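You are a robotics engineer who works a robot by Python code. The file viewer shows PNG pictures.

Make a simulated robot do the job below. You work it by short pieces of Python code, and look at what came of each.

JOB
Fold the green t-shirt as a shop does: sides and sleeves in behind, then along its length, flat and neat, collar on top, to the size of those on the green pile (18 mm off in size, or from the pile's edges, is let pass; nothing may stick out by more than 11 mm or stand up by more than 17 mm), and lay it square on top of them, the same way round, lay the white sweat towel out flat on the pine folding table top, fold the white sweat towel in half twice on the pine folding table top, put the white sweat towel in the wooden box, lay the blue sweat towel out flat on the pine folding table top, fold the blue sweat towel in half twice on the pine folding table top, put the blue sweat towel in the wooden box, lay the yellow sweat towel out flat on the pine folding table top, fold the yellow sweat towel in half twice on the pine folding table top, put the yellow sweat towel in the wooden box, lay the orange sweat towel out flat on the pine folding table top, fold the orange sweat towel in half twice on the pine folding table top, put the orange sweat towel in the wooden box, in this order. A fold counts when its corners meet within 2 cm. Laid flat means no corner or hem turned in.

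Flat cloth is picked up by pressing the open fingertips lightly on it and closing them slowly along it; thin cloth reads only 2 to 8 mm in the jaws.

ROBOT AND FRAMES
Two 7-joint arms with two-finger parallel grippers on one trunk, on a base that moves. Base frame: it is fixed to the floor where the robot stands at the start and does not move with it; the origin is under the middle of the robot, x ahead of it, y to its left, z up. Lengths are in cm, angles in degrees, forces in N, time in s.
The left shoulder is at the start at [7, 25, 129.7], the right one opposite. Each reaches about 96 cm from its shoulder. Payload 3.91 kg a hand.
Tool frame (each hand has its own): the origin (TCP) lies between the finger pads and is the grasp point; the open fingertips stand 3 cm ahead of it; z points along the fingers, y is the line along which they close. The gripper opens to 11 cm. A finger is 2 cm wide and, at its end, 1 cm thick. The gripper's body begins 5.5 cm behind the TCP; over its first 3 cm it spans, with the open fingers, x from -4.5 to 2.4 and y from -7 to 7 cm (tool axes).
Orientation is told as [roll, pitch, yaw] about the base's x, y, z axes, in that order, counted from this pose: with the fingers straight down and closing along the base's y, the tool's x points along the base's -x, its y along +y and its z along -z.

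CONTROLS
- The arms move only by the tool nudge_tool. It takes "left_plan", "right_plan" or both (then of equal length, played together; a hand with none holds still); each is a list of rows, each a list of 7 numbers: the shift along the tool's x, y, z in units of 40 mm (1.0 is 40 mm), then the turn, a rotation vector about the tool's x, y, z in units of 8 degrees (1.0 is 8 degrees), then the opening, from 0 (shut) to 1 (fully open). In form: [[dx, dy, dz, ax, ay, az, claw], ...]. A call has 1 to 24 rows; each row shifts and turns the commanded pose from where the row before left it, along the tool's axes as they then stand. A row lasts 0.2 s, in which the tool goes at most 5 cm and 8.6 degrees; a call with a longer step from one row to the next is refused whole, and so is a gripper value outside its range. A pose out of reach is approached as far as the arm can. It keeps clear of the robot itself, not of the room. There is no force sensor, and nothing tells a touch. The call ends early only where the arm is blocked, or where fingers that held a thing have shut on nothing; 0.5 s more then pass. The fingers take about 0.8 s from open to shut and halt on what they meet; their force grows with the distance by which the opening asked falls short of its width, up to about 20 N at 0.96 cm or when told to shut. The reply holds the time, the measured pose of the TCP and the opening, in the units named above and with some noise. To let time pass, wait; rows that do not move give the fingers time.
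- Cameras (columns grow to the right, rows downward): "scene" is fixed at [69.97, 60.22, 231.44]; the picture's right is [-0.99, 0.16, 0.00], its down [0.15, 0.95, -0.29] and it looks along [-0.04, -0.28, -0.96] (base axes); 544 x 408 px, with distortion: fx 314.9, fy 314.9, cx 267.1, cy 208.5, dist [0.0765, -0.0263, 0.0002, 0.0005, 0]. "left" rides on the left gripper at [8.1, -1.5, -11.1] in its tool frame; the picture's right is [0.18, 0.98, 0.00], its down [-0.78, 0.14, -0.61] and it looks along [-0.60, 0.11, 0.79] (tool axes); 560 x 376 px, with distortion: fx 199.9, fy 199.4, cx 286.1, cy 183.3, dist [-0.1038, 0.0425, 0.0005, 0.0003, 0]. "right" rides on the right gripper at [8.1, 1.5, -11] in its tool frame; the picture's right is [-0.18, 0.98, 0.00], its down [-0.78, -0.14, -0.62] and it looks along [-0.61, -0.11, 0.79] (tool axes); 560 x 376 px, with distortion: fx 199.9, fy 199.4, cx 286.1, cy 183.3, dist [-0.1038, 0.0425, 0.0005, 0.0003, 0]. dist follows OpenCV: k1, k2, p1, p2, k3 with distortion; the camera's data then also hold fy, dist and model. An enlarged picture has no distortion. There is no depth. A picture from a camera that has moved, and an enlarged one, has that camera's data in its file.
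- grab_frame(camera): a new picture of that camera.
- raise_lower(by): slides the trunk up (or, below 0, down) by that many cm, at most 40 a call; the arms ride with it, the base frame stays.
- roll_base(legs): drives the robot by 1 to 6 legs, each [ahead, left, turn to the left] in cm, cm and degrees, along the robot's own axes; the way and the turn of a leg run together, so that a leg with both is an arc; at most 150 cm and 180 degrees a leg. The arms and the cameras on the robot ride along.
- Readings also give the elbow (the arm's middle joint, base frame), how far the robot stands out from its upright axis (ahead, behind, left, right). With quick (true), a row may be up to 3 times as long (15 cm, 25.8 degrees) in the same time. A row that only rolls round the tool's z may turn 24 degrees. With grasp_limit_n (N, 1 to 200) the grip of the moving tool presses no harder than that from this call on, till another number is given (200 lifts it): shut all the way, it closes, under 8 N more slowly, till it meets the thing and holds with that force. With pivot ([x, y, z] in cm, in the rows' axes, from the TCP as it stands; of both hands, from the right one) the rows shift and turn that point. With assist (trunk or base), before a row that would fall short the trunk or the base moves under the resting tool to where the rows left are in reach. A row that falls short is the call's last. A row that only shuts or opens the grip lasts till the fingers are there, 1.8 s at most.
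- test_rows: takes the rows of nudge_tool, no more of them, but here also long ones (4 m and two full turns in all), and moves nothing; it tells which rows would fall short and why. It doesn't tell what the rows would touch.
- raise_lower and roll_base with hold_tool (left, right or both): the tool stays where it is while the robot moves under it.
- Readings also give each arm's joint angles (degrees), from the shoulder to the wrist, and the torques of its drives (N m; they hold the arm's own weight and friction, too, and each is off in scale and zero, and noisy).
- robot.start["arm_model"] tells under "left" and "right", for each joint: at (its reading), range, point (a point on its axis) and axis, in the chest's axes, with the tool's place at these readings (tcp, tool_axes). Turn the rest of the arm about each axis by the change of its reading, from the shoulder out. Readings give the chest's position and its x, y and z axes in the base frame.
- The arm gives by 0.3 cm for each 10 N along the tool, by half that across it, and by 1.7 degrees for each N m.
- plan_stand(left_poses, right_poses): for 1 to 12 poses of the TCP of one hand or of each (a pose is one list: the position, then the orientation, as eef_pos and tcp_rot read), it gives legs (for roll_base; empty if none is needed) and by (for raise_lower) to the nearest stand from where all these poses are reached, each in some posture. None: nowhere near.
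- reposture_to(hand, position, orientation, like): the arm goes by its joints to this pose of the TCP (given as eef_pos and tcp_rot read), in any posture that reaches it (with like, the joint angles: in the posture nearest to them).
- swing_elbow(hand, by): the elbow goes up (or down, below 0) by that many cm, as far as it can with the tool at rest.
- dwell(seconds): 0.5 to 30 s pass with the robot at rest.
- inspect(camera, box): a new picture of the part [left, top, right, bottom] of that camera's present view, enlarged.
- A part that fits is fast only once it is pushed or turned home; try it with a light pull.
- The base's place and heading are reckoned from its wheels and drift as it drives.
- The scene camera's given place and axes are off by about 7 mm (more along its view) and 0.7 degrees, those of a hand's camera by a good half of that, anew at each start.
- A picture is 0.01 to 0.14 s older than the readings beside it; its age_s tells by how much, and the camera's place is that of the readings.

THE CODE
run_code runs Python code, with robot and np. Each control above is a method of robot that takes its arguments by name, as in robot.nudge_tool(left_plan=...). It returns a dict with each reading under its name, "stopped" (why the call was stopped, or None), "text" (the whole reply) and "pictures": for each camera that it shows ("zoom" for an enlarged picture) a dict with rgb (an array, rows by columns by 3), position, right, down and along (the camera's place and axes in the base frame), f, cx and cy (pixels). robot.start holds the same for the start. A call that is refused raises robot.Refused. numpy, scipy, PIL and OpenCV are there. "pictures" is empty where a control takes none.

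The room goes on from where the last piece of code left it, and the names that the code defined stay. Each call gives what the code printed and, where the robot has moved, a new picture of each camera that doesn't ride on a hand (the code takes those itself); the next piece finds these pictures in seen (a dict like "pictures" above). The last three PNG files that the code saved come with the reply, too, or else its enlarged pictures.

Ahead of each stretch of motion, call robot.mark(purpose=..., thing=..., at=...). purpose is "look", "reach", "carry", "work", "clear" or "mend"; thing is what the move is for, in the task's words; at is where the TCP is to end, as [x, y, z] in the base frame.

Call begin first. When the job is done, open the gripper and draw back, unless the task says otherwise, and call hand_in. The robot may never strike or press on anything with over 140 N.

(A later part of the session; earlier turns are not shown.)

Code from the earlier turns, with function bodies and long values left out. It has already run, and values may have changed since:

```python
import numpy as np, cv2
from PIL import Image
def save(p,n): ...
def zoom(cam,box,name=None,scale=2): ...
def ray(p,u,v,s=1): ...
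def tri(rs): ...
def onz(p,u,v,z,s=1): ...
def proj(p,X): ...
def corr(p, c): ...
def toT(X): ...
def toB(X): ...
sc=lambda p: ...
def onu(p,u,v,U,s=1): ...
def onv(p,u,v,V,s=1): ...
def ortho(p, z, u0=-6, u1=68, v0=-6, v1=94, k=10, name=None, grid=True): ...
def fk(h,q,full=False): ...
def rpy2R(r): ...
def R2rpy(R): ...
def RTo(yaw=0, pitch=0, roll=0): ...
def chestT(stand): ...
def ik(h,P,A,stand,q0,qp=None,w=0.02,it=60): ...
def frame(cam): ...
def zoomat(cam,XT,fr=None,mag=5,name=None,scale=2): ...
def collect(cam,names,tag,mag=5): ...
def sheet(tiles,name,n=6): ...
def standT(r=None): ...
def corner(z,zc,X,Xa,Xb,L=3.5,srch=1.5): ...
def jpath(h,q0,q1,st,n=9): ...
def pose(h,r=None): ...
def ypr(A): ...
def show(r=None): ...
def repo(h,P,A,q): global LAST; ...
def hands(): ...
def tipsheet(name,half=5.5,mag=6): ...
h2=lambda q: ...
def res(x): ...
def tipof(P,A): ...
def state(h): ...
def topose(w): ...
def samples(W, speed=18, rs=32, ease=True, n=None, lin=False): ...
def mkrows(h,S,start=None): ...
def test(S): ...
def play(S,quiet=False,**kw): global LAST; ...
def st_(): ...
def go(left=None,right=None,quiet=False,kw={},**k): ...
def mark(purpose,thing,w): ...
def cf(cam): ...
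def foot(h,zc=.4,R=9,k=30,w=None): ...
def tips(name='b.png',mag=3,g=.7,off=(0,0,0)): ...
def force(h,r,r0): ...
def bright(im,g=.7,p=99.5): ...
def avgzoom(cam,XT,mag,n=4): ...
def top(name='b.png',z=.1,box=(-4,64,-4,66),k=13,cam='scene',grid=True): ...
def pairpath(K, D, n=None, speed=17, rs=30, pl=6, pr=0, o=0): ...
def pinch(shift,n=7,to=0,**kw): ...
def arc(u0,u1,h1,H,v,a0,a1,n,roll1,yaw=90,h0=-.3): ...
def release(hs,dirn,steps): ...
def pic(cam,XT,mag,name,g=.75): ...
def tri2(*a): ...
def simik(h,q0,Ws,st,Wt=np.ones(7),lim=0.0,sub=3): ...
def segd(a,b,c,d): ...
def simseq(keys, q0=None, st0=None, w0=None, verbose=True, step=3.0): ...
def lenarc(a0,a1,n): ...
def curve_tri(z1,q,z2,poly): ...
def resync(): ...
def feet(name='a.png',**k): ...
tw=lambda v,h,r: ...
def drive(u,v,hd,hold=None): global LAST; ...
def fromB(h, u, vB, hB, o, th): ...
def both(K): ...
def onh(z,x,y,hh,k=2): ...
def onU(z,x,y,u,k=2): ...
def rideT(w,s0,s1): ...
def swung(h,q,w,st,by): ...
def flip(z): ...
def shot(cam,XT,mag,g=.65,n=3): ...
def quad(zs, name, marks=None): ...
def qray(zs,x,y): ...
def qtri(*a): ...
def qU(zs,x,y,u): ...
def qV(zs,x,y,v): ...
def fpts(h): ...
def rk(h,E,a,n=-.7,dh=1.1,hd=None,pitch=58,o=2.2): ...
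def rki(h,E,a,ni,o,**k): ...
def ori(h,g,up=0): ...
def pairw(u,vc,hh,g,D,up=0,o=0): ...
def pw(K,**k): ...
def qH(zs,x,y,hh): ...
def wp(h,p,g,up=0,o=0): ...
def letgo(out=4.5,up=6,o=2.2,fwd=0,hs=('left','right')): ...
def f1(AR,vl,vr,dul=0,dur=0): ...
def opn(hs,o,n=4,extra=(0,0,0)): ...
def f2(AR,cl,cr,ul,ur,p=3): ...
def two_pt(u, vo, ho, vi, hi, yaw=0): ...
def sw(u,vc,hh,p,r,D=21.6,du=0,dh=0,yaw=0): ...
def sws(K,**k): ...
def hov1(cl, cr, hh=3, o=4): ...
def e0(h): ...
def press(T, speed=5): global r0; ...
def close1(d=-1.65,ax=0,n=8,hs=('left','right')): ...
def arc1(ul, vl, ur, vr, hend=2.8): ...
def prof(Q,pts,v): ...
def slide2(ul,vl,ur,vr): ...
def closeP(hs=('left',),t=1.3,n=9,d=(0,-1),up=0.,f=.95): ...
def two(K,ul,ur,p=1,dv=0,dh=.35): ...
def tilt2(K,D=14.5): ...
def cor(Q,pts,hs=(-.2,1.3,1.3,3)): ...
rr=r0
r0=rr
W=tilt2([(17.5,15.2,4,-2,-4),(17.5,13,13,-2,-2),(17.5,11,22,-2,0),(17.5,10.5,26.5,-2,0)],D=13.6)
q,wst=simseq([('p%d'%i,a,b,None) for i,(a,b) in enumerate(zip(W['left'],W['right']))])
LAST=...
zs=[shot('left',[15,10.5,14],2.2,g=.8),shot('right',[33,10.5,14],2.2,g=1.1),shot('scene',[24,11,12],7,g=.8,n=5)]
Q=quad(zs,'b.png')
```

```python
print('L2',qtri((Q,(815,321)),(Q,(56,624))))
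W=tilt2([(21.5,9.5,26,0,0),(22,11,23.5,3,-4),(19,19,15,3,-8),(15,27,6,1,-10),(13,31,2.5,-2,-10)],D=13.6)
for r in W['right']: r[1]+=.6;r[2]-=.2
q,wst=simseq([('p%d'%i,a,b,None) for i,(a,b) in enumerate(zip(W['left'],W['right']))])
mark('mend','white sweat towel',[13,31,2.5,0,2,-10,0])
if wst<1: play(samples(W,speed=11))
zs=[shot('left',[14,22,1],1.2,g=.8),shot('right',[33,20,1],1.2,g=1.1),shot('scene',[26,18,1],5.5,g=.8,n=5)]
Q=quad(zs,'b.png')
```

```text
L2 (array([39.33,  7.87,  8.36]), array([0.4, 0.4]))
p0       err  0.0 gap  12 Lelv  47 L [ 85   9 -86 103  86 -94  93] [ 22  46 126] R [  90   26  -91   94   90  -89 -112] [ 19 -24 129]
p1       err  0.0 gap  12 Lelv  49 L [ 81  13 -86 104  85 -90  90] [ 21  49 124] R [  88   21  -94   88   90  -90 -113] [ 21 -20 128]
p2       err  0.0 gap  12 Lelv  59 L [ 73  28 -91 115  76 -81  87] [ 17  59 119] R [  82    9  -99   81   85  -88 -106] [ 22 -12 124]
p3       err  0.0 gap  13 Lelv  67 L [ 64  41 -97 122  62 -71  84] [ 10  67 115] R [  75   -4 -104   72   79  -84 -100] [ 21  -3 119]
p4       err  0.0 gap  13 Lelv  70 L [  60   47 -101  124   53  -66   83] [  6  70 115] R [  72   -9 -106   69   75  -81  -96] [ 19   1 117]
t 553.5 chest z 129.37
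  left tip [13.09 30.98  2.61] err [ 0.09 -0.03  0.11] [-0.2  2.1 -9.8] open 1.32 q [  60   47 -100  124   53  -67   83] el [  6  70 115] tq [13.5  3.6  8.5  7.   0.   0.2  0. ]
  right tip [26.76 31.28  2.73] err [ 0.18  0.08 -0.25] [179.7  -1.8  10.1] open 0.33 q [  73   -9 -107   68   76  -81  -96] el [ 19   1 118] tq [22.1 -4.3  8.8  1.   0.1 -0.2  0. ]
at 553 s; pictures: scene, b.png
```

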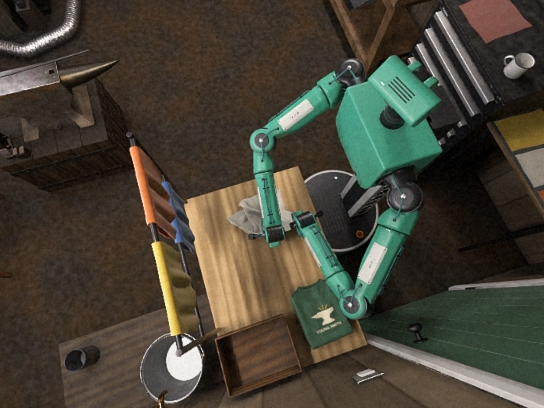

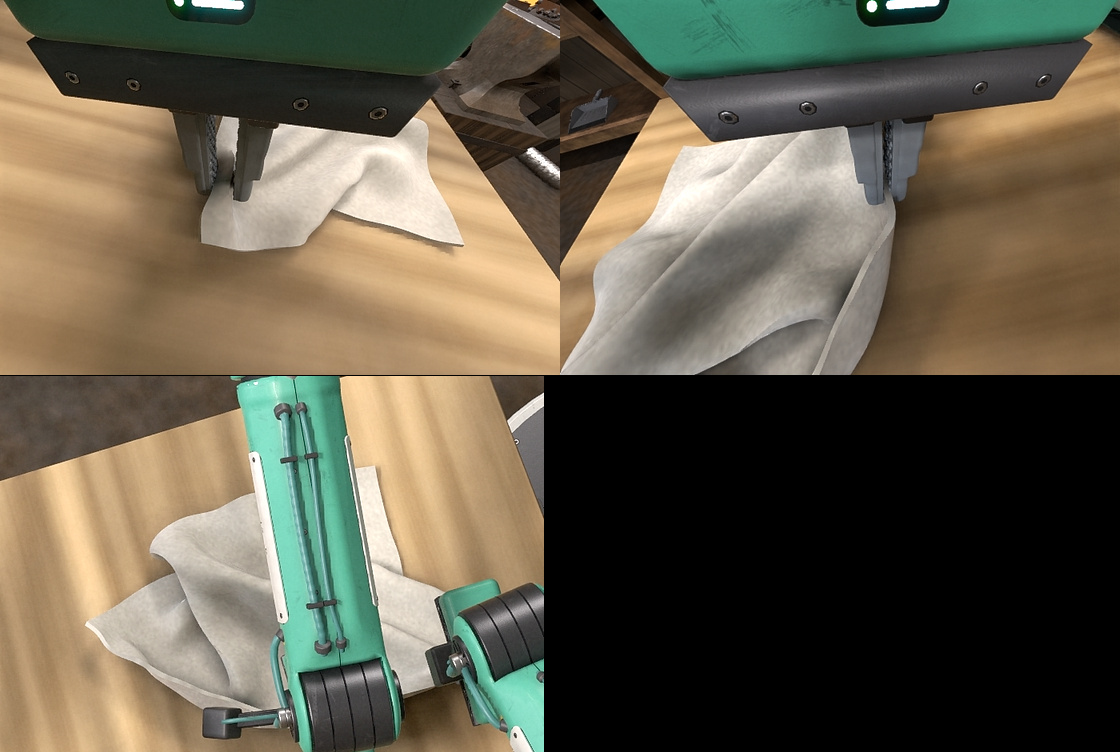

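```python
for p in((86,624),(104,648),(160,680),(200,700),(135,597),(175,575)): print(p,qH(Q,*p,.3))
zs=[shot('scene',[42,16,0],14,g=.8,n=5)];Q=quad(zs,'b.png')
```

```text
(86, 624) [43.32 16.28  0.3 ]
(104, 648) [42.38 18.93  0.3 ]
(160, 680) [38.41 23.29  0.3 ]
(200, 700) [35.53 26.14  0.3 ]
(135, 597) [38.39 15.2   0.3 ]
(175, 575) [34.34 14.31  0.3 ]
at 553 s; pictures: b.png
```

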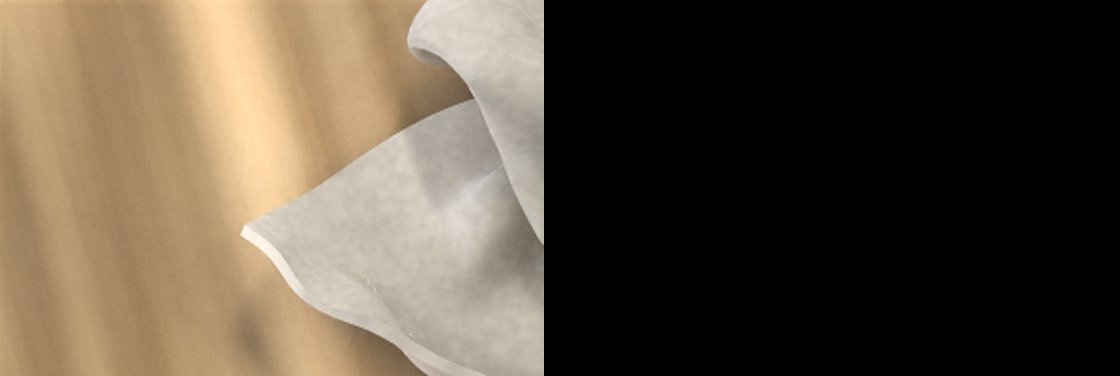

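```python
def cyc(st,un=7.5,ve=9.5,pr=-8,verbose=True):
    ul=un+3.3;ur=un+41.7-3.3;vm=ve+13.3;v2=ve+26.6
    K=[('L2',None,[41,18,0,125,-6,4,0],st),
       ('hang',[ul,v2-2,26,0,3,0,0],[ur,v2-2,26,180,pr,0,0],None),
       ('laid',[ul,ve+2,1.5,0,3,25,0],[ur,ve+2,1.5,180,pr,-25,0],None),
       ('off',[ul,ve-4,3,0,3,25,0],[ur,ve-4,3,180,pr,-25,0],None),
       ('grab1',[ul,v2-2,0,0,3,-3,0],[ur,v2-2,0,180,pr,3,0],None),
       ('apex',[ul,vm,9,0,3,13,0],[ur,vm,9,180,pr,-13,0],None),
       ('rel1',[ul,ve+3,1.5,0,3,35,0],[ur,ve+3,1.5,180,pr,-35,0],None),
       ('off1',[ul,ve-4,3,0,3,33,0],[ur,ve-4,3,180,pr,-33,0],None),
       ('mid',[25,12,9,-45,3,10,0],[45,-8,14,120,20,0,0],None),
       ('grab2',[un+40,ve+6.7,0,-90,1,-3,0],[38,-15,20,70,35,0,0],None),
       ('rel2',[un+3.3,ve+6.7,2,-90,1,36,0],None,None),
       ('off2',[un-4,ve+6.7,3,-90,1,33,0],None,None),
       ('G',[un+1.7,ve+6.7,.5,-90,0,17,0],None,None),
       ('lift',[un+12,ve+10,22,-90,0,10,0],None,None),('m',[40,50,33,-90,0,15,0],None,None),('over',[52,77,31,-90,0,20,0],None,None),('touch',[53,77.5,17,-90,0,25,0],None,None),('end',[41.5,77.5,2.5,-90,0,15,0],None,None),('out',[40,76,20,-90,0,15,0],None,None)]
    return simseq(K,verbose=verbose)[1]
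s=standT();print(np.round(s,1))
print(cyc(s));print(cyc((s[0],s[1],10,s[3])))
```

```text
[-25.2  16.9   0.4 129.4]
L2       err  0.0 gap  14 Lelv  70 L [  59   47 -100  124   53  -66   83] [  6  70 115] R [  70    1 -101   53   76  -75  -67] [ 20  -7 116]
hang     err  0.3 gap  26 Lelv  71 L [ 83  49 -85 142  85 -94  92] [  9  71 126] R [  90  -16  -92   40   85  -84 -124] [ 20   5 129]
laid     err  0.0 gap  23 Lelv  67 L [  64   -4 -109   94   66 -101  106] [ 18  37 111] R [  65   22  -88   64   88  -51 -145] [ 17 -21 113]
off      err  0.0 gap  22 Lelv  35 L [  64  -12 -107   85   68 -103  104] [ 17  32 112] R [  65   29  -87   68   90  -52 -149] [ 15 -26 114]
grab1    err 68.3 gap  23 Lelv  69 L [  66   46 -114  125   47  -66   91] [  8  69 117] R [  29  -13   -3   25  -28 -108 -142] [ 3  1 96]
apex     err  7.0 gap  24 Lelv  67 L [  73   19 -106  122   65  -95  107] [ 18  53 117] R [  63    6  -71   61   61  -75 -130] [ 18 -10 112]
rel1     err  0.0 gap  18 Lelv  51 L [  65   -9 -113   88   71 -107  106] [ 17  34 112] R [  50   19  -60   62   79  -59 -157] [ 12 -20 105]
off1     err  0.0 gap  17 Lelv  32 L [  65  -17 -110   79   72 -107  104] [ 16  28 113] R [  50   26  -58   66   80  -63 -159] [ 11 -24 107]
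mid      err  0.0 gap  17 Lelv  46 L [  79    8 -106   98   68  -80   50] [ 21  46 122] R [ 62  32 -57  62  81 -95 -95] [ 14 -27 114]
grab2    err  0.0 gap  33 Lelv  47 L [  70   -8 -100   24   90  -71  -57] [ 19  34 116] R [ 43  56 -40  94  91 -74 -47] [  0 -41 114]
rel2     err  0.0 gap  46 Lelv  50 L [  67    6 -127  121   21  -95   42] [ 18  45 113] R [ 43  56 -40  94  91 -74 -47] [  0 -41 114]
off2     err  0.0 gap  56 Lelv  44 L [  62    3 -127  126   21 -104   46] [ 17  42 110] R [ 43  56 -40  94  91 -74 -47] [  0 -41 114]
G        err  0.0 gap  54 Lelv  48 L [  67   11 -119  119   38  -83   32] [ 18  48 113] R [ 43  56 -40  94  91 -74 -47] [  0 -41 114]
lift     err  0.0 gap  50 Lelv  56 L [ 90  23 -99 122  75 -84  10] [ 19  56 129] R [ 43  56 -40  94  91 -74 -47] [  0 -41 114]
m        err  0.0 gap  52 Lelv  74 L [ 99  55 -95  99  86 -81 -46] [  6  74 133] R [ 43  56 -40  94  91 -74 -47] [  0 -41 114]
over     err  0.0 gap  81 Lelv  75 L [ 94  52 -92  49  93 -72 -94] [  8  72 131] R [ 43  56 -40  94  91 -74 -47] [  0 -41 114]
touch    err  0.0 gap  99 Lelv  73 L [ 80  52 -92  47  95 -54 -97] [  8  72 125] R [ 43  56 -40  94  91 -74 -47] [  0 -41 114]
end      err  0.0 gap  99 Lelv  75 L [ 68  58 -96  58  94 -48 -91] [  3  75 121] R [ 43  56 -40  94  91 -74 -47] [  0 -41 114]
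out      err  0.0 gap  99 Lelv  79 L [ 85  69 -95  77  88 -66 -82] [ -2  79 128] R [ 43  56 -40  94  91 -74 -47] [  0 -41 114]
68.28925615832166
L2       err  0.0 gap  14 Lelv  70 L [  61   37 -100  118   57  -68   77] [  3  70 113] R [  71   16 -101   66   76  -75  -59] [ 24  -9 117]
hang     err  0.0 gap  29 Lelv  71 L [ 84  38 -86 135  84 -93  87] [  6  71 126] R [  91    1  -93   57   85  -84 -114] [ 26   1 130]
laid     err  0.0 gap  26 Lelv  68 L [  65  -14 -112   88   67 -100  100] [ 14  37 113] R [  64   37  -90   75   87  -46 -138] [ 20 -23 115]
off      err  0.0 gap  24 Lelv  36 L [  57  -20 -104   79   59 -108   95] [ 11  33 109] R [  64   44  -89   78   90  -48 -143] [ 18 -28 116]
grab1    err  0.0 gap  26 Lelv  70 L [  59   38 -103  119   50  -73   80] [  1  70 112] R [  69  -10 -100   31   76  -68 -123] [ 21   9 115]
apex     err  0.0 gap  28 Lelv  68 L [  65   12  -99  116   61 -102   97] [ 12  55 113] R [  75   22  -94   73   78  -62 -118] [ 25 -13 120]
rel1     err  0.0 gap  25 Lelv  52 L [  60  -16 -110   82   63 -111   97] [ 12  36 110] R [  59   38  -84   73   97  -43 -151] [ 18 -24 113]
off1     err  1.5 gap  24 Lelv  34 L [  56  -22 -105   75   59 -112   94] [ 10  31 109] R [  59   45  -83   76   99  -45 -154] [ 16 -29 114]
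mid      err  0.4 gap  24 Lelv  46 L [ 72  -1 -98  90  62 -86  40] [ 16  46 117] R [ 75  52 -88  73 104 -79 -92] [ 17 -32 123]
grab2    err  5.0 gap  36 Lelv  47 L [ 66 -17 -85  23  72 -70 -58] [ 14  35 114] R [ 71  80 -84 100 111 -53 -51] [  2 -44 127]
rel2     err  0.8 gap  46 Lelv  52 L [  60    5 -119  117   15  -94   26] [ 11  50 108] R [ 71  80 -84 100 111 -53 -51] [  2 -44 127]
off2     err  0.0 gap  60 Lelv  50 L [  55    3 -121  123   15 -102   30] [ 10  49 106] R [ 71  80 -84 100 111 -53 -51] [  2 -44 127]
G        err  0.0 gap  55 Lelv  52 L [  59    8 -111  114   35  -87   16] [ 11  52 108] R [ 71  80 -84 100 111 -53 -51] [  2 -44 127]
lift     err  0.0 gap  50 Lelv  56 L [ 78  13 -88 115  70 -95   0] [ 15  56 122] R [ 71  80 -84 100 111 -53 -51] [  2 -44 127]
m        err  0.0 gap  52 Lelv  72 L [ 88  40 -79  90  79 -88 -51] [  5  72 129] R [ 71  80 -84 100 111 -53 -51] [  2 -44 127]
over     err  0.0 gap  81 Lelv  73 L [  88   32  -76   32   82  -76 -101] [  9  68 129] R [ 71  80 -84 100 111 -53 -51] [  2 -44 127]
touch    err  0.0 gap  98 Lelv  68 L [  76   31  -74   29   83  -60 -105] [  8  67 122] R [ 71  80 -84 100 111 -53 -51] [  2 -44 127]
end      err  0.0 gap  99 Lelv  72 L [ 63  42 -78  47  81 -57 -96] [  1  72 116] R [ 71  80 -84 100 111 -53 -51] [  2 -44 127]
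out      err  0.0 gap  99 Lelv  77 L [ 75  52 -77  68  80 -73 -85] [ -3  77 123] R [ 71  80 -84 100 111 -53 -51] [  2 -44 127]
5.0176534422529935
at 553 s; pictures: none, as the robot has not moved
```

```python
FR=[28.5,22.,-12.]   # towel frame: centre u, v and the heading of its long axis
def fw(w,F=None):
    F=F or FR;a=np.radians(F[2]);w=list(w)
    return [F[0]+w[0]*np.cos(a)-w[1]*np.sin(a),F[1]+w[0]*np.sin(a)+w[1]*np.cos(a),w[2]]+([w[3]+F[2]]+w[4:] if len(w)>3 else [])
def tf(p,F=None):
    F=F or FR;a=np.radians(F[2]);d=np.array(p[:2],float)-F[:2]
    return np.r_[d[0]*np.cos(a)+d[1]*np.sin(a),-d[0]*np.sin(a)+d[1]*np.cos(a),p[2:3]].round(2)
def cyc(F,st=None,pr=-3,verbose=True):
    f=lambda w:fw(w,F);a=17.6
    K=[('L2',None,[41,18,0,125,-6,4,0],st),
       ('hang',f([-a,11,26,0,3,0,0]),f([a,11,26,180,pr,0,0]),None),
       ('laid',f([-a,-11,1.5,0,3,25,0]),f([a,-11,1.5,180,pr,-25,0]),None),
       ('off',f([-a,-17,3,0,3,25,0]),f([a,-17,3,180,pr,-25,0]),None),
       ('grab1',f([-a,11.5,0,0,3,-3,0]),f([a,11.5,0,180,pr,3,0]),None),
       ('apex',f([-a,0,9,0,3,13,0]),f([a,0,9,180,pr,-13,0]),None),
       ('rel1',f([-a,-10,1.5,0,3,35,0]),f([a,-10,1.5,180,pr,-35,0]),None),
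       ('off1',f([-a,-17,3,0,3,33,0]),f([a,-17,3,180,pr,-33,0]),None),
       ('mid',f([-20,0,12,-45,3,10,0]),f([19,-10,8,130,3,-10,0]),None),
       ('grab2',f([-17,12,16,-90,3,15,0]),f([19,-6.7,0,90,1,3,0]),None),
       ('rel2',f([-10,17,16,-90,3,15,0]),f([-17.5,-6.7,2,90,1,-36,0]),None),
       ('off2',None,f([-24,-6.7,3,90,1,-33,0]),None),
       ('away',None,[15,-5,15,70,20,-10,0],None),
       ('G',f([-19,-6.7,.5,-90,0,17,0]),[35,-8,18,50,40,0,0],None),
       ('lift',[20,22,22,-90,0,10,0],None,None),('m',[40,50,33,-90,0,15,0],None,None),('over',[52,77,31,-90,0,20,0],None,None),('end',[41.5,77.5,2.5,-90,0,15,0],None,None)]
    return simseq(K,verbose=verbose)[1]
print(cyc([28.5,22,-12]));print([np.round(fw([a,b,0]),1).tolist() for a in(-20.9,20.9) for b in(-13.3,13.3)])
```

```text
L2       err  0.0 gap  14 Lelv  70 L [  59   47 -100  124   53  -66   83] [  6  70 115] R [  70    1 -101   53   76  -75  -67] [ 20  -7 116]
hang     err  0.0 gap  30 Lelv  73 L [ 86  54 -87 139  85 -90  72] [  7  73 128] R [  89  -13  -91   35   88  -88 -119] [ 21   3 129]
laid     err  0.0 gap  30 Lelv  70 L [  64    0 -112  103   61 -102  100] [ 18  40 111] R [  64   29  -89   72   85  -50 -129] [ 15 -25 114]
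off      err  0.0 gap  29 Lelv  37 L [  63   -8 -110   97   63 -105  101] [ 17  34 111] R [  64   37  -88   78   87  -51 -132] [ 13 -30 115]
grab1    err  4.1 gap  26 Lelv  71 L [  69   49 -115  122   52  -62   72] [  7  71 119] R [  70  -21 -109   14   92  -65 -127] [ 16   8 116]
apex     err  1.2 gap  27 Lelv  69 L [  74   23 -108  126   62  -92   95] [ 18  56 119] R [  85   10 -112   64   99  -54 -116] [ 22 -13 125]
rel1     err  0.0 gap  30 Lelv  54 L [  65   -5 -116   98   65 -107  102] [ 18  37 112] R [  70   30 -102   71  106  -35 -141] [ 16 -26 117]
off1     err  0.0 gap  29 Lelv  35 L [  64  -13 -113   91   67 -109  102] [ 16  31 112] R [  71   38 -102   77  106  -38 -143] [ 13 -31 119]
mid      err  0.0 gap  30 Lelv  58 L [  85   26 -117  137   57  -81   60] [ 18  58 125] R [  86   20 -115   73   93  -54  -64] [ 21 -20 126]
grab2    err  0.1 gap  41 Lelv  73 L [ 104   52 -132  141   54  -59   -4] [  7  73 134] R [  77    5 -115   47  102  -63  -37] [ 21 -10 119]
rel2     err  0.0 gap  29 Lelv  73 L [ 108   54 -133  129   65  -52  -20] [  6  73 136] R [  79  -10 -135  116   41  -92   68] [ 20   1 120]
off2     err  0.0 gap  33 Lelv  73 L [ 108   54 -133  129   65  -52  -20] [  6  73 136] R [  75  -14 -133  120   43  -97   72] [ 19   3 118]
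away     err  0.5 gap  35 Lelv  73 L [ 108   54 -133  129   65  -52  -20] [  6  73 136] R [ 110   59 -143  141   46  -45   28] [  3 -42 135]
G        err  0.0 gap  47 Lelv  71 L [  73   14 -127  124   35  -75   26] [ 19  50 117] R [ 113   56 -143  111   91  -15   -1] [  5 -40 137]
lift     err  0.0 gap  43 Lelv  58 L [  97   26 -106  124   78  -77    9] [ 18  58 134] R [ 113   56 -143  111   91  -15   -1] [  5 -40 137]
m        err  0.0 gap  45 Lelv  73 L [ 107   55 -105   99   89  -76  -46] [  6  73 136] R [ 113   56 -143  111   91  -15   -1] [  5 -40 137]
over     err  0.0 gap  75 Lelv  75 L [  98   52 -102   49   99  -69  -94] [  8  72 133] R [ 113   56 -143  111   91  -15   -1] [  5 -40 137]
end      err  0.0 gap  95 Lelv  75 L [  74   58 -107   58  100  -45  -92] [  4  75 123] R [ 113   56 -143  111   91  -15   -1] [  5 -40 137]
4.118589765868522
[[5.3, 13.3, 0.0], [10.8, 39.4, 0.0], [46.2, 4.6, 0.0], [51.7, 30.7, 0.0]]
at 553 s; pictures: none, as the robot has not moved
```

```python
s=standT()
def marg(F,st,pr=-6):
    f=lambda w:fw(w,F);a=17.4;out=[]
    qL=np.array([66,25,-104,112,60,-75,92.]);qR=np.array([72,10,-102,70,80,-75,-110.])
    for h,q0,ws in(('right',qR,[f([a,0,9,180,pr,-5,0]),f([a,11.5,0,180,pr,2,0])]),('right',qR,[f([a,0,20,180,pr,-5,0]),f([a,11,26,180,pr,0,0])]),
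        ('left',qL,[f([-a,0,9,0,3,13,0]),f([-a,-10,1.5,0,3,35,0]),f([-a,-17,3,0,3,33,0])]),('left',qL,[f([-a,0,20,0,3,0,0]),f([-a,11,26,0,3,0,0])]),
        ('left',qL,[f([-10,0,9,-45,3,0,0]),f([5,-6.7,9,-90,3,0,0]),f([19,-6.7,0,-90,1,-3,0])]),('left',qL,[f([-10,0,9,-45,3,0,0]),f([-17.5,-6.7,2,-90,1,36,0]),f([-24,-6.7,3,-90,1,33,0])])):
        o=simik(h,q0,ws,st,sub=12)[-1];out.append((round(o[1],1),int(o[0][1]),int(o[0][3]),int(o[0][5])))
    return out
for F in([26.5,22,-15],[26.5,21,-12],[27,21,-8]):
    for st in(s,(s[0],s[1],5,s[3]),(s[0]+3,s[1],0.4,s[3])):
        print(F,np.round(st,0),marg(F,st))
```

```text
[26.5, 22, -15] [-25.  17.   0. 129.] [(np.float64(0.9), -20, 18, -68), (np.float64(0.0), -7, 48, -86), (np.float64(0.0), -17, 96, -99), (np.float64(0.0), 56, 140, -88), (np.float64(0.0), -9, 34, -68), (np.float64(0.0), 10, 135, -96)]
[26.5, 22, -15] [-25.  17.   5. 129.] [(np.float64(0.0), -11, 28, -68), (np.float64(0.0), 0, 56, -86), (np.float64(0.0), -19, 93, -103), (np.float64(0.0), 49, 137, -87), (np.float64(0.0), -19, 20, -70), (np.float64(0.0), 5, 134, -93)]
[26.5, 22, -15] [-22.  17.   0. 129.] [(np.float64(0.0), -15, 31, -69), (np.float64(0.0), -3, 58, -86), (np.float64(0.0), -19, 98, -100), (np.float64(1.0), 54, 144, -101), (np.float64(0.0), -4, 47, -66), (np.float64(0.0), 6, 136, -101)]
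[26.5, 21, -12] [-25.  17.   0. 129.] [(np.float64(0.7), -19, 20, -69), (np.float64(0.0), -6, 50, -86), (np.float64(0.0), -18, 91, -102), (np.float64(0.2), 52, 141, -90), (np.float64(0.0), -10, 31, -68), (np.float64(0.0), 2, 132, -97)]
[26.5, 21, -12] [-25.  17.   5. 129.] [(np.float64(0.0), -10, 31, -68), (np.float64(0.0), 1, 57, -86), (np.float64(0.0), -18, 88, -109), (np.float64(0.0), 46, 138, -89), (np.float64(0.7), -18, 22, -73), (np.float64(0.0), 0, 131, -94)]
[26.5, 21, -12] [-22.  17.   0. 129.] [(np.float64(0.0), -14, 34, -69), (np.float64(0.0), -3, 59, -86), (np.float64(0.0), -19, 93, -103), (np.float64(1.4), 50, 144, -103), (np.float64(0.0), -5, 45, -67), (np.float64(0.0), 0, 133, -102)]
[27, 21, -8] [-25.  17.   0. 129.] [(np.float64(2.5), -15, 29, -70), (np.float64(0.0), -8, 48, -85), (np.float64(0.0), -16, 86, -108), (np.float64(0.3), 50, 141, -92), (np.float64(0.0), -10, 28, -69), (np.float64(0.0), 0, 130, -98)]
[27, 21, -8] [-25.  17.   5. 129.] [(np.float64(0.0), -13, 27, -68), (np.float64(0.0), 0, 55, -85), (np.float64(0.0), -19, 83, -111), (np.float64(0.0), 44, 138, -90), (np.float64(0.9), -18, 19, -72), (np.float64(0.0), -3, 128, -95)]
[27, 21, -8] [-22.  17.   0. 129.] [(np.float64(0.0), -16, 30, -68), (np.float64(0.0), -5, 57, -86), (np.float64(0.0), -19, 88, -105), (np.float64(1.6), 49, 144, -95), (np.float64(0.0), -5, 43, -67), (np.float64(0.0), -4, 131, -102)]
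at 553 s; pictures: none, as the robot has not moved
```

```python
FR[:]=[26.5,22,-15]
mark('mend','white sweat towel',[40.9,18.1,0,125,-5,4,3.6])
go(right=[[26.6,31.4,3.0,180,-2,10,1.5],[26.6,31.6,3.3,180,-2,10,3],[27.5,31,7,176,-2,9,3.2],[35,24,7.5,148,-4,6,3.5],[40.9,18.1,4,125,-5,4,3.6]],speed=10,rs=36)
Image.fromarray(foot('right',zc=.2)).save('a.png')
zs=[shot('right',[41,18,0],2.2,g=1.1),shot('scene',[38,18,1],8,g=.8,n=3)]
Q=quad(zs,'b.png')
```

```text
t 557.0 chest z 129.47
  left tip [13.08 31.01  2.61] err [0.08 0.   0.11] [-0.2  2.1 -9.8] open 1.32 q [  59   47 -100  124   52  -67   83] el [  6  70 115] tq [13.   3.2  8.3  6.9 -0.1  0.3  0. ]
  right tip [41.07 18.25  3.72] err [ 0.19  0.14 -0.28] [124.9  -4.6   4.2] open 3.41 q [ 73   4 -98  58  77 -79 -67] el [ 20  -8 117] tq [26.3 -2.   8.3  1.4  0.   0.   0.1]
at 557 s; pictures: scene, a.png, b.png
```

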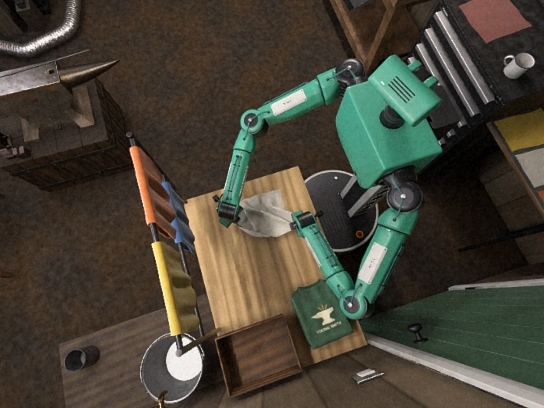

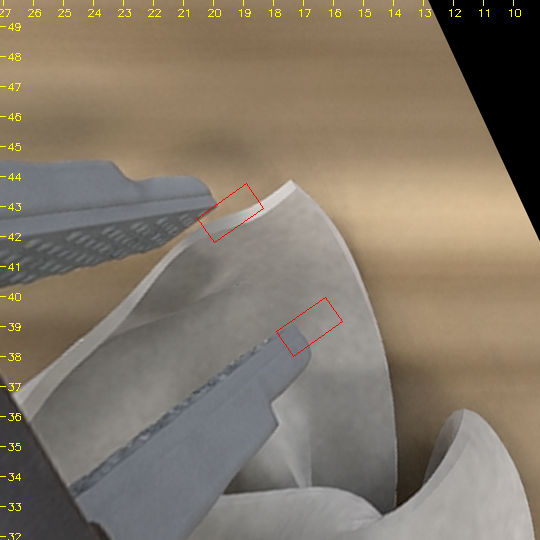

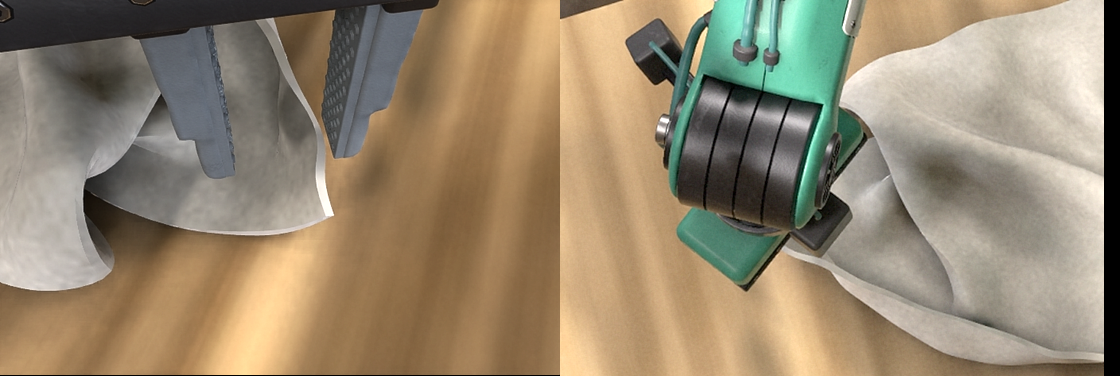

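```python
press({'right':[41.15,19.3,-.05,125,-5,4,3.6]})
closeP(('right',),t=.35,n=9,d=(-.82,-.57),up=.1,f=.85)
zs=[shot('right',[41,18,0],2.5,g=1.1),shot('left',[12,31,2],2.5,g=.8)]
Q=quad(zs,'b.png');print(state('right').round(2))
```

```text
{'right': (1.2, [41.1, 19.29, -0.16])}
{'right': (0.46, 1.3)}
[ 39.83  18.38   0.2  125.    -5.     4.     0.  ]
at 561 s; pictures: scene, b.png
```

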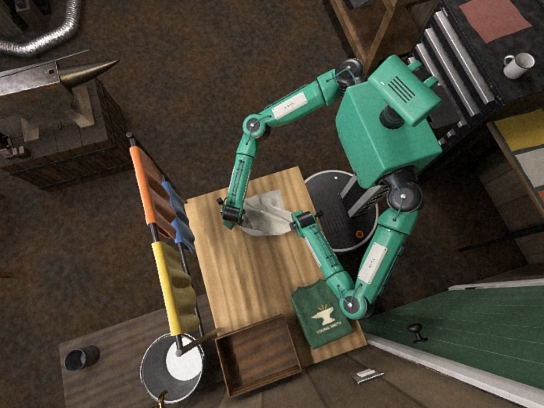

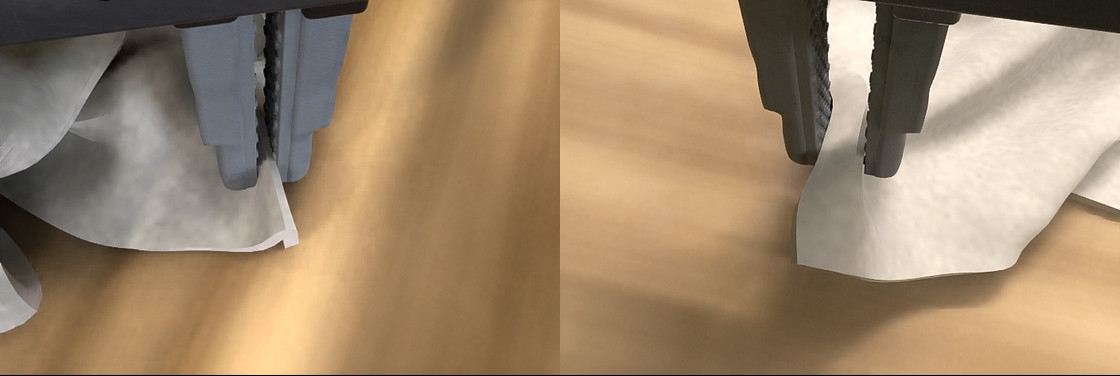

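```python
s=standT()
def prer(w,da):
    a=np.radians(da);d=np.array(w[:2])-s[:2]
    return [s[0]+d[0]*np.cos(a)-d[1]*np.sin(a),s[1]+d[0]*np.sin(a)+d[1]*np.cos(a),w[2],w[3]+da]+list(w[4:])
HL=fw([-16.1,10,27.5,0,3,0,0]);HR=fw([16.9,10,27.7,180,-4,0,0])
l=prer(HL,-4.8);r=prer(HR,-4.8);print(np.round(l,1),np.round(r,1))
L=[[13,31,5,-3,2,-8,0],[13.3,31.8,14,-12,3,-4,0],[14.2,32.4,23,-18,3,-1,0],l]
R=[[40.3,18.6,4.5,129,-5,3,0],[43,19.6,14,147,-5,2,0],[44.8,20.8,23,157,-4,0,0],r]
q,wst=simseq([('p%d'%i,a,b,None) for i,(a,b) in enumerate(zip(L,R))]);print([round(float(np.linalg.norm(np.array(a[:3])-b[:3])),1) for a,b in zip(L,R)])
mark('mend','white sweat towel',HL)
if wst<1 and go(left=L,right=R,speed=10,quiet=True):
    drive(s[0],s[1],s[2]+4.8);LAST=robot.dwell(seconds=1)
zs=[shot('left',fw([-17,9,14]),1.6,g=.8),shot('right',fw([19,9,14]),1.6,g=1.1),shot('scene',fw([0,9,14]),4.5,g=.8,n=3)]
Q=quad(zs,'b.png')
```

```text
[ 15.   32.5  27.5 -19.8   3.    0.    0. ] [ 46.   21.3  27.7 160.2  -4.    0.    0. ]
p0       err  0.0 gap  30 Lelv  70 L [  62   47 -100  126   56  -70   81] [  7  70 116] R [ 74   4 -99  61  77 -78 -68] [ 21  -9 118]
p1       err  0.0 gap  30 Lelv  70 L [ 72  48 -96 134  66 -80  75] [  9  70 121] R [ 81   5 -97  63  80 -82 -86] [ 22  -9 123]
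p2       err  0.0 gap  31 Lelv  70 L [ 83  47 -90 136  80 -88  70] [ 10  70 126] R [ 87   4 -92  62  85 -86 -98] [ 22  -9 128]
p3       err  0.0 gap  31 Lelv  70 L [ 88  47 -87 135  87 -91  68] [ 11  70 129] R [  91    3  -91   59   87  -89 -104] [ 22  -8 130]
[30.0, 32.1, 32.7, 33.0]
stopped None [-25.2  16.6   5.6 129.6]
t 566.6 chest z 129.56
  left tip [13.56 35.93 27.6 ] err [-1.43  3.4   0.1 ] [-15.3   3.1   0. ] open 1.34 q [ 88  46 -86 136  87 -92  68] el [  6  72 129] tq [14.3 -0.4  9.4  0.1 -0.2  0.1  0. ]
  right tip [45.64 27.6  27.39] err [-0.4   6.26 -0.31] [164.9  -4.    0.3] open 0.44 q [  91    3  -91   59   87  -89 -104] el [ 24  -4 130] tq [28.2  0.6  9.  -0.6 -0.   0.1 -0.1]
at 570 s; pictures: scene, b.png
```

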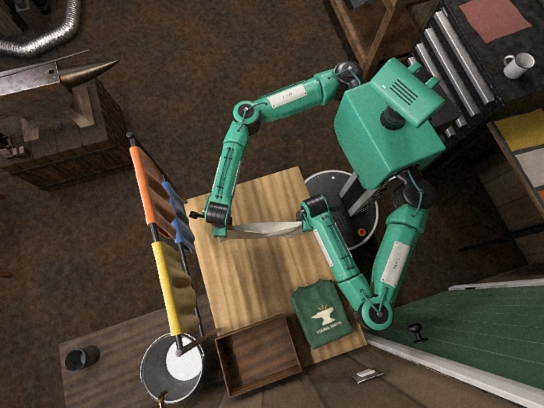

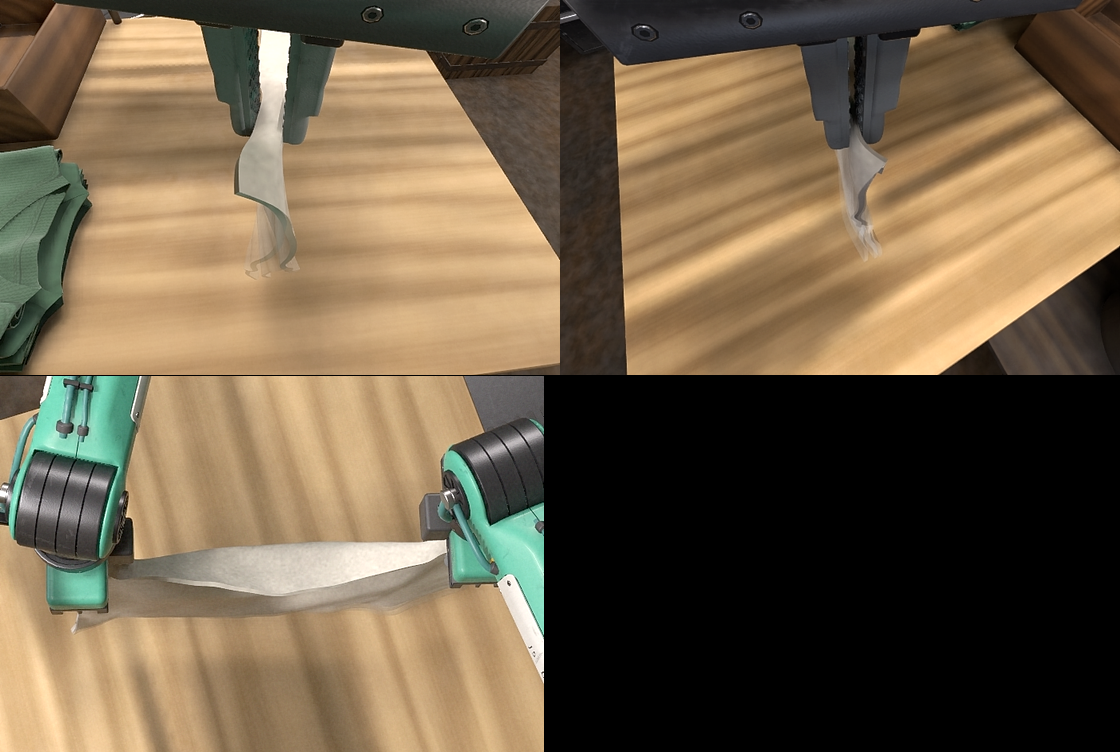

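```python
mark('mend','white sweat towel',fw([-17,-11,1.5,0,3,25,0]))
go(left=[fw([-17.2,10,27.5,0,1,8,0])],right=[fw([17.1,10,27.7,180,-6,-8,0])],speed=5,rs=12)
LAST=robot.dwell(seconds=1.5)
zs=[shot('left',fw([-17,9,18]),2,g=.8,n=1),shot('right',fw([19,9,18]),2,g=1.1,n=1),shot('scene',fw([0,9,18]),5,g=.8,n=1)]
Q=quad(zs,'b.png')
```

```text
t 571.8 chest z 129.55
  left tip [12.52 36.03 27.53] err [ 0.04 -0.09  0.03] [-15.2   1.1   8.2] open 1.34 q [ 90  41 -89 136  87 -98  74] el [  9  70 130] tq [15.6 -0.2  8.6  0.4 -0.2 -0.2  0. ]
  right tip [45.63 27.19 27.62] err [ 0.02 -0.03 -0.08] [164.7  -6.1  -7.9] open 0.46 q [  90    9  -89   68   84  -82 -100] el [ 24  -8 130] tq [27.8 -0.2 10.  -0.1 -0.1  0.2  0. ]
at 573 s; pictures: scene, b.png
```

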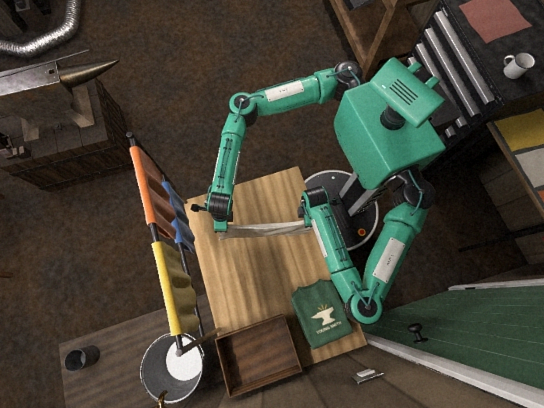

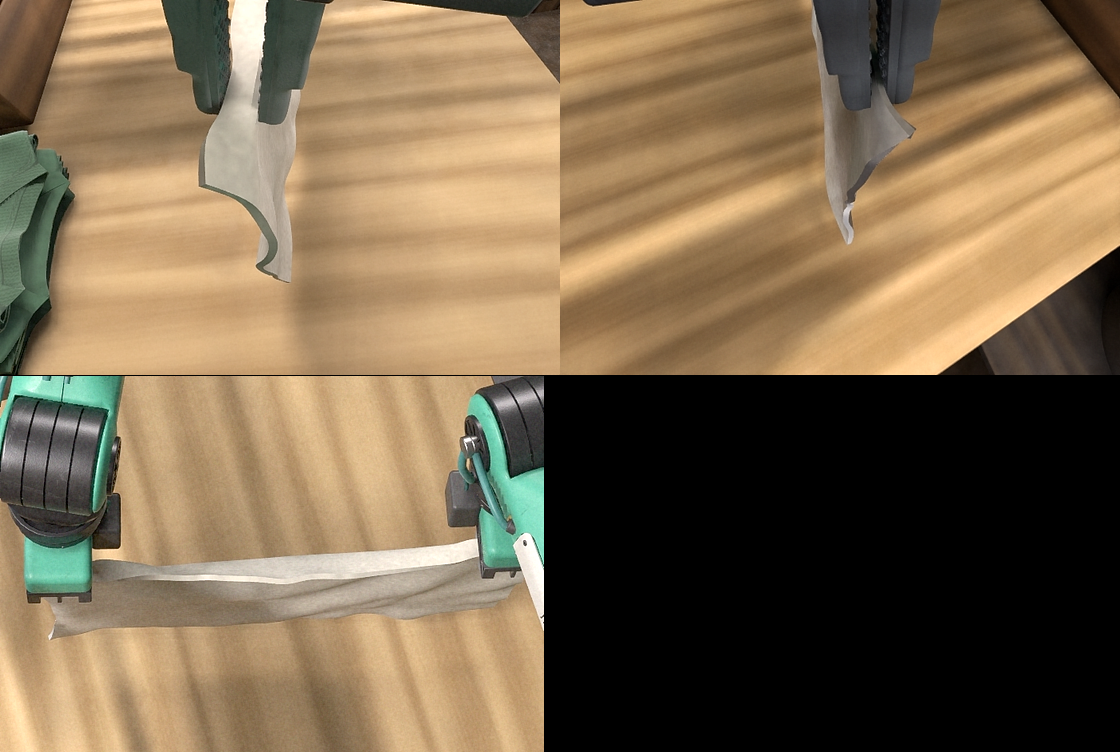

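```python
def lw(K,xl,xr,pl=1,pr=-6,dh=.2,F=None):
    return dict(left=[fw([xl,y,hh,0,pl,r,0],F) for y,hh,r in K],right=[fw([xr,y,hh+dh,180,pr,-r,0],F) for y,hh,r in K])
W=lw([(12.5,26.3,14),(11.5,23.5,19),(8,19.5,24),(1.5,13,29),(-5,7,33),(-9.8,3,35),(-12,1.4,36)],-17.25,17.15)
q,wst=simseq([('p%d'%i,a,b,None) for i,(a,b) in enumerate(zip(W['left'],W['right']))])
if wst<1: play(samples(W,speed=11,rs=20))
zs=[shot('left',fw([-19,-6,1]),1.2,g=.8,n=1),shot('right',fw([19,-6,1]),1.2,g=1.1,n=1)]
Q=quad(zs,'b.png');top('a.png',z=0,box=(-2,56,-2,46),k=14);
```

```text
p0       err  0.0 gap  31 Lelv  70 L [  90   42  -92  136   83 -101   73] [  8  70 129] R [  87    8  -87   66   83  -76 -102] [ 25  -7 128]
p1       err  0.0 gap  32 Lelv  69 L [  88   37  -97  135   78 -104   78] [ 10  68 128] R [  84   12  -87   71   81  -70 -101] [ 24 -10 125]
p2       err  0.0 gap  32 Lelv  65 L [  84   27 -102  132   73 -107   86] [ 14  62 125] R [  79   19  -87   79   79  -63 -101] [ 23 -15 122]
p3       err  0.0 gap  32 Lelv  59 L [  77   13 -108  123   68 -109   94] [ 17  53 120] R [  72   30  -88   86   76  -53 -104] [ 20 -22 119]
p4       err  0.0 gap  31 Lelv  50 L [  70    0 -113  111   66 -110   98] [ 17  44 115] R [  65   38  -88   88   76  -43 -112] [ 16 -28 116]
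p5       err  0.0 gap  30 Lelv  41 L [  65   -8 -116  100   64 -110   98] [ 16  38 112] R [  60   43  -88   88   80  -37 -120] [ 14 -31 114]
p6       err  0.0 gap  30 Lelv  36 L [  63  -11 -117   95   64 -110   97] [ 15  36 111] R [  58   45  -88   88   83  -34 -125] [ 12 -32 114]
t 578.7 chest z 129.52
  left tip [ 6.73 14.79  1.31] err [ 0.   -0.08 -0.09] [-14.9   0.9  35.8] open 1.36 q [  68  -14 -122   95   70 -104  100] el [ 16  34 114] tq [14.2 -4.5  9.6  4.4  0.2 -0.7 -0. ]
  right tip [39.95  6.    1.58] err [ 0.    0.04 -0.01] [164.9  -5.7 -35.9] open 0.44 q [  58   45  -88   88   82  -35 -125] el [ 12 -32 114] tq [19.5  5.9  9.8  3.4  0.1  0.8  0. ]
at 579 s; pictures: scene, b.png, a.png
```

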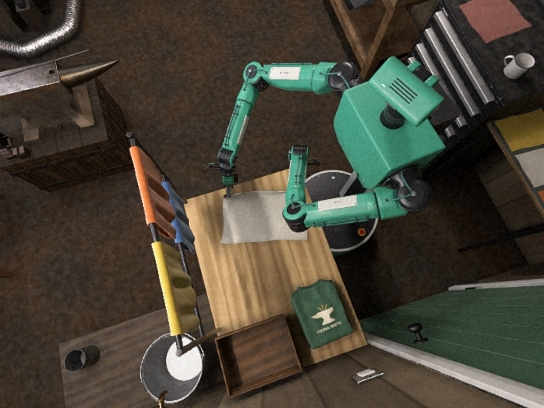

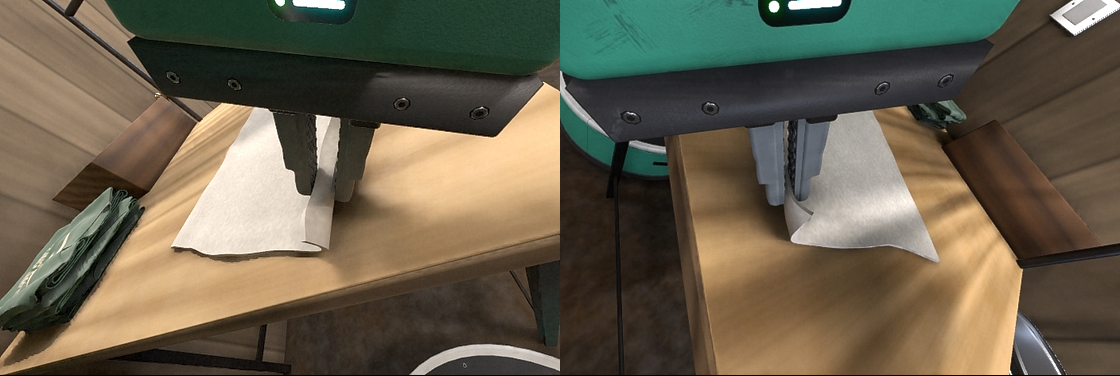

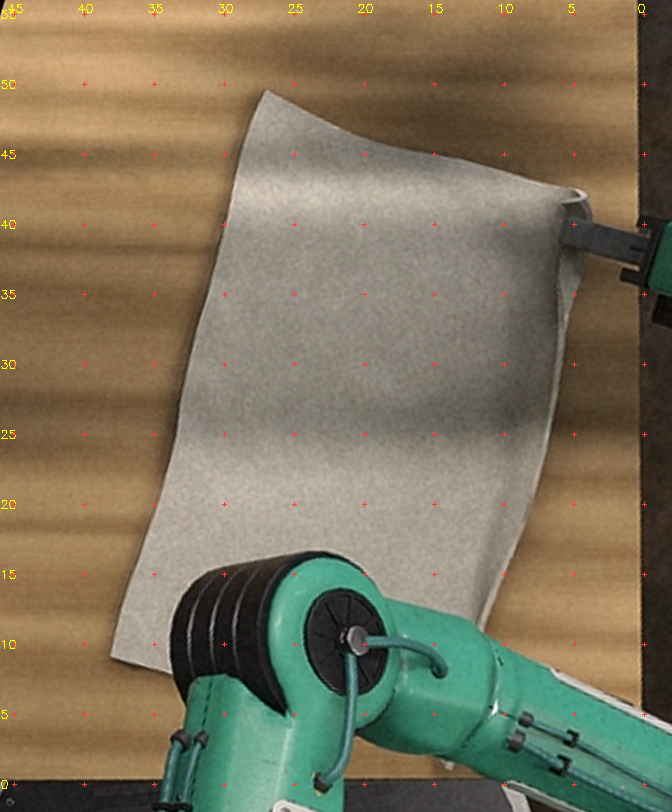

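```python
print(tf([9,38.1]),tf([49.5,27.1]),tf([25,33.2]))
Wl=letgo(out=3.2,up=5,o=2.8)
for h in Wl: Wl[h]=Wl[h][:7]
play(Wl,quiet=True)
W=lw([(-15.5,6,28),(-8,9,16),(3,8,3),(9.4,3.6,-3)],-17.4,17.7,pl=2,pr=-4)
for h in W:
    for r,o in zip(W[h],(2.9,3.3,3.8,4)): r[6]=o
mark('reach','white sweat towel',W['left'][-1])
go(**W,speed=14)
feet('a.png',zc=0)
top('b.png',z=0,box=(-2,56,-2,46),k=14);
```

```text
[-21.07  11.02] [20.9  10.88] [-4.35 10.43]
t 584.6 chest z 129.62
  left tip [12.18 35.49  3.58] err [ 0.06 -0.09 -0.02] [-15.1   2.   -3. ] open 3.96 q [  75   42 -115  124   58  -65   70] el [  7  70 121] tq [14.3  2.1  8.5  5.7 -0.1  0.2  0. ]
  right tip [46.03 26.52  3.79] err [ 0.01  0.03 -0.01] [164.9  -3.8   3.1] open 4.07 q [  72   -4  -97   41   77  -75 -111] el [ 21   1 117] tq [26.7 -2.8  6.6  0.7 -0.1 -0.   0.1]
at 585 s; pictures: scene, a.png, b.png
```

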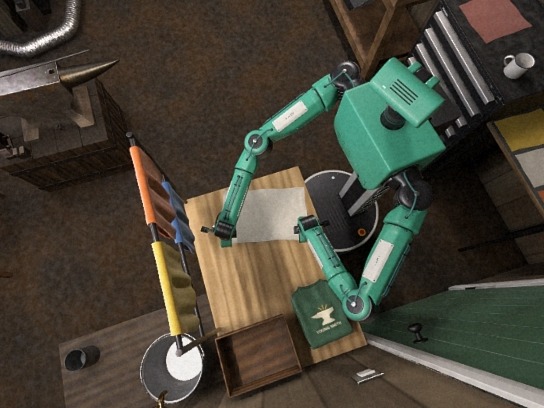

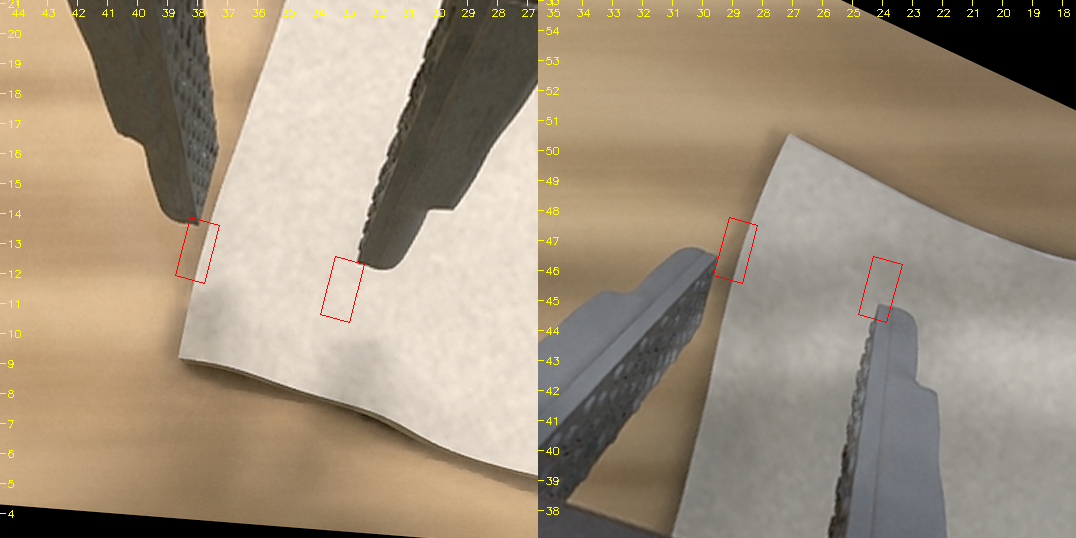

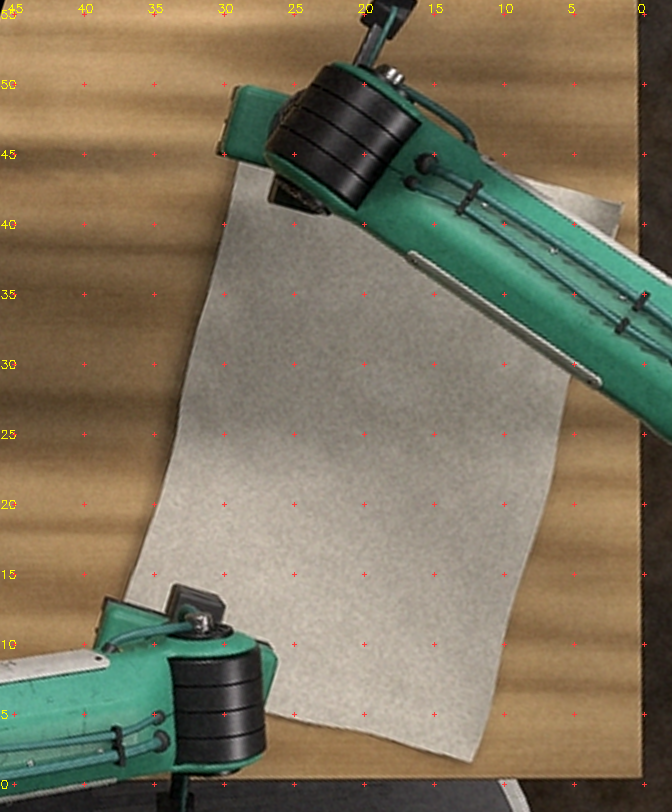

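```python
def fdir(x,y,F=None):
    a=np.radians((F or FR)[2]);return (x*np.cos(a)-y*np.sin(a),x*np.sin(a)+y*np.cos(a))
mark('work','white sweat towel',fw([-18.8,-12,1.5,0,2,36,0]))
press({'left':fw([-17.4,9.72,-.28,0,2,-3,4]),'right':fw([18.3,9.62,-.38,180,-3,3,4])})
closeP(('left','right'),t=.35,n=9,d=fdir(0,-1),up=.1,f=.92)
zs=[shot('left',fw([-18.5,8,1]),2.8,g=.8),shot('right',fw([19.5,8,1]),2.8,g=1.1)]
Q=quad(zs,'b.png');print([tf(state(h)) for h in('left','right')])
```

```text
{'left': (7.6, [12.16, 35.83, -0.14]), 'right': (5.7, [46.77, 26.63, -0.29])}
{'left': (0.48, 4.2), 'right': (0.7, 3.0)}
[array([-17.48,   8.11,  -0.29]), array([18.29,  7.91, -0.4 ])]
at 594 s; pictures: scene, b.png
```

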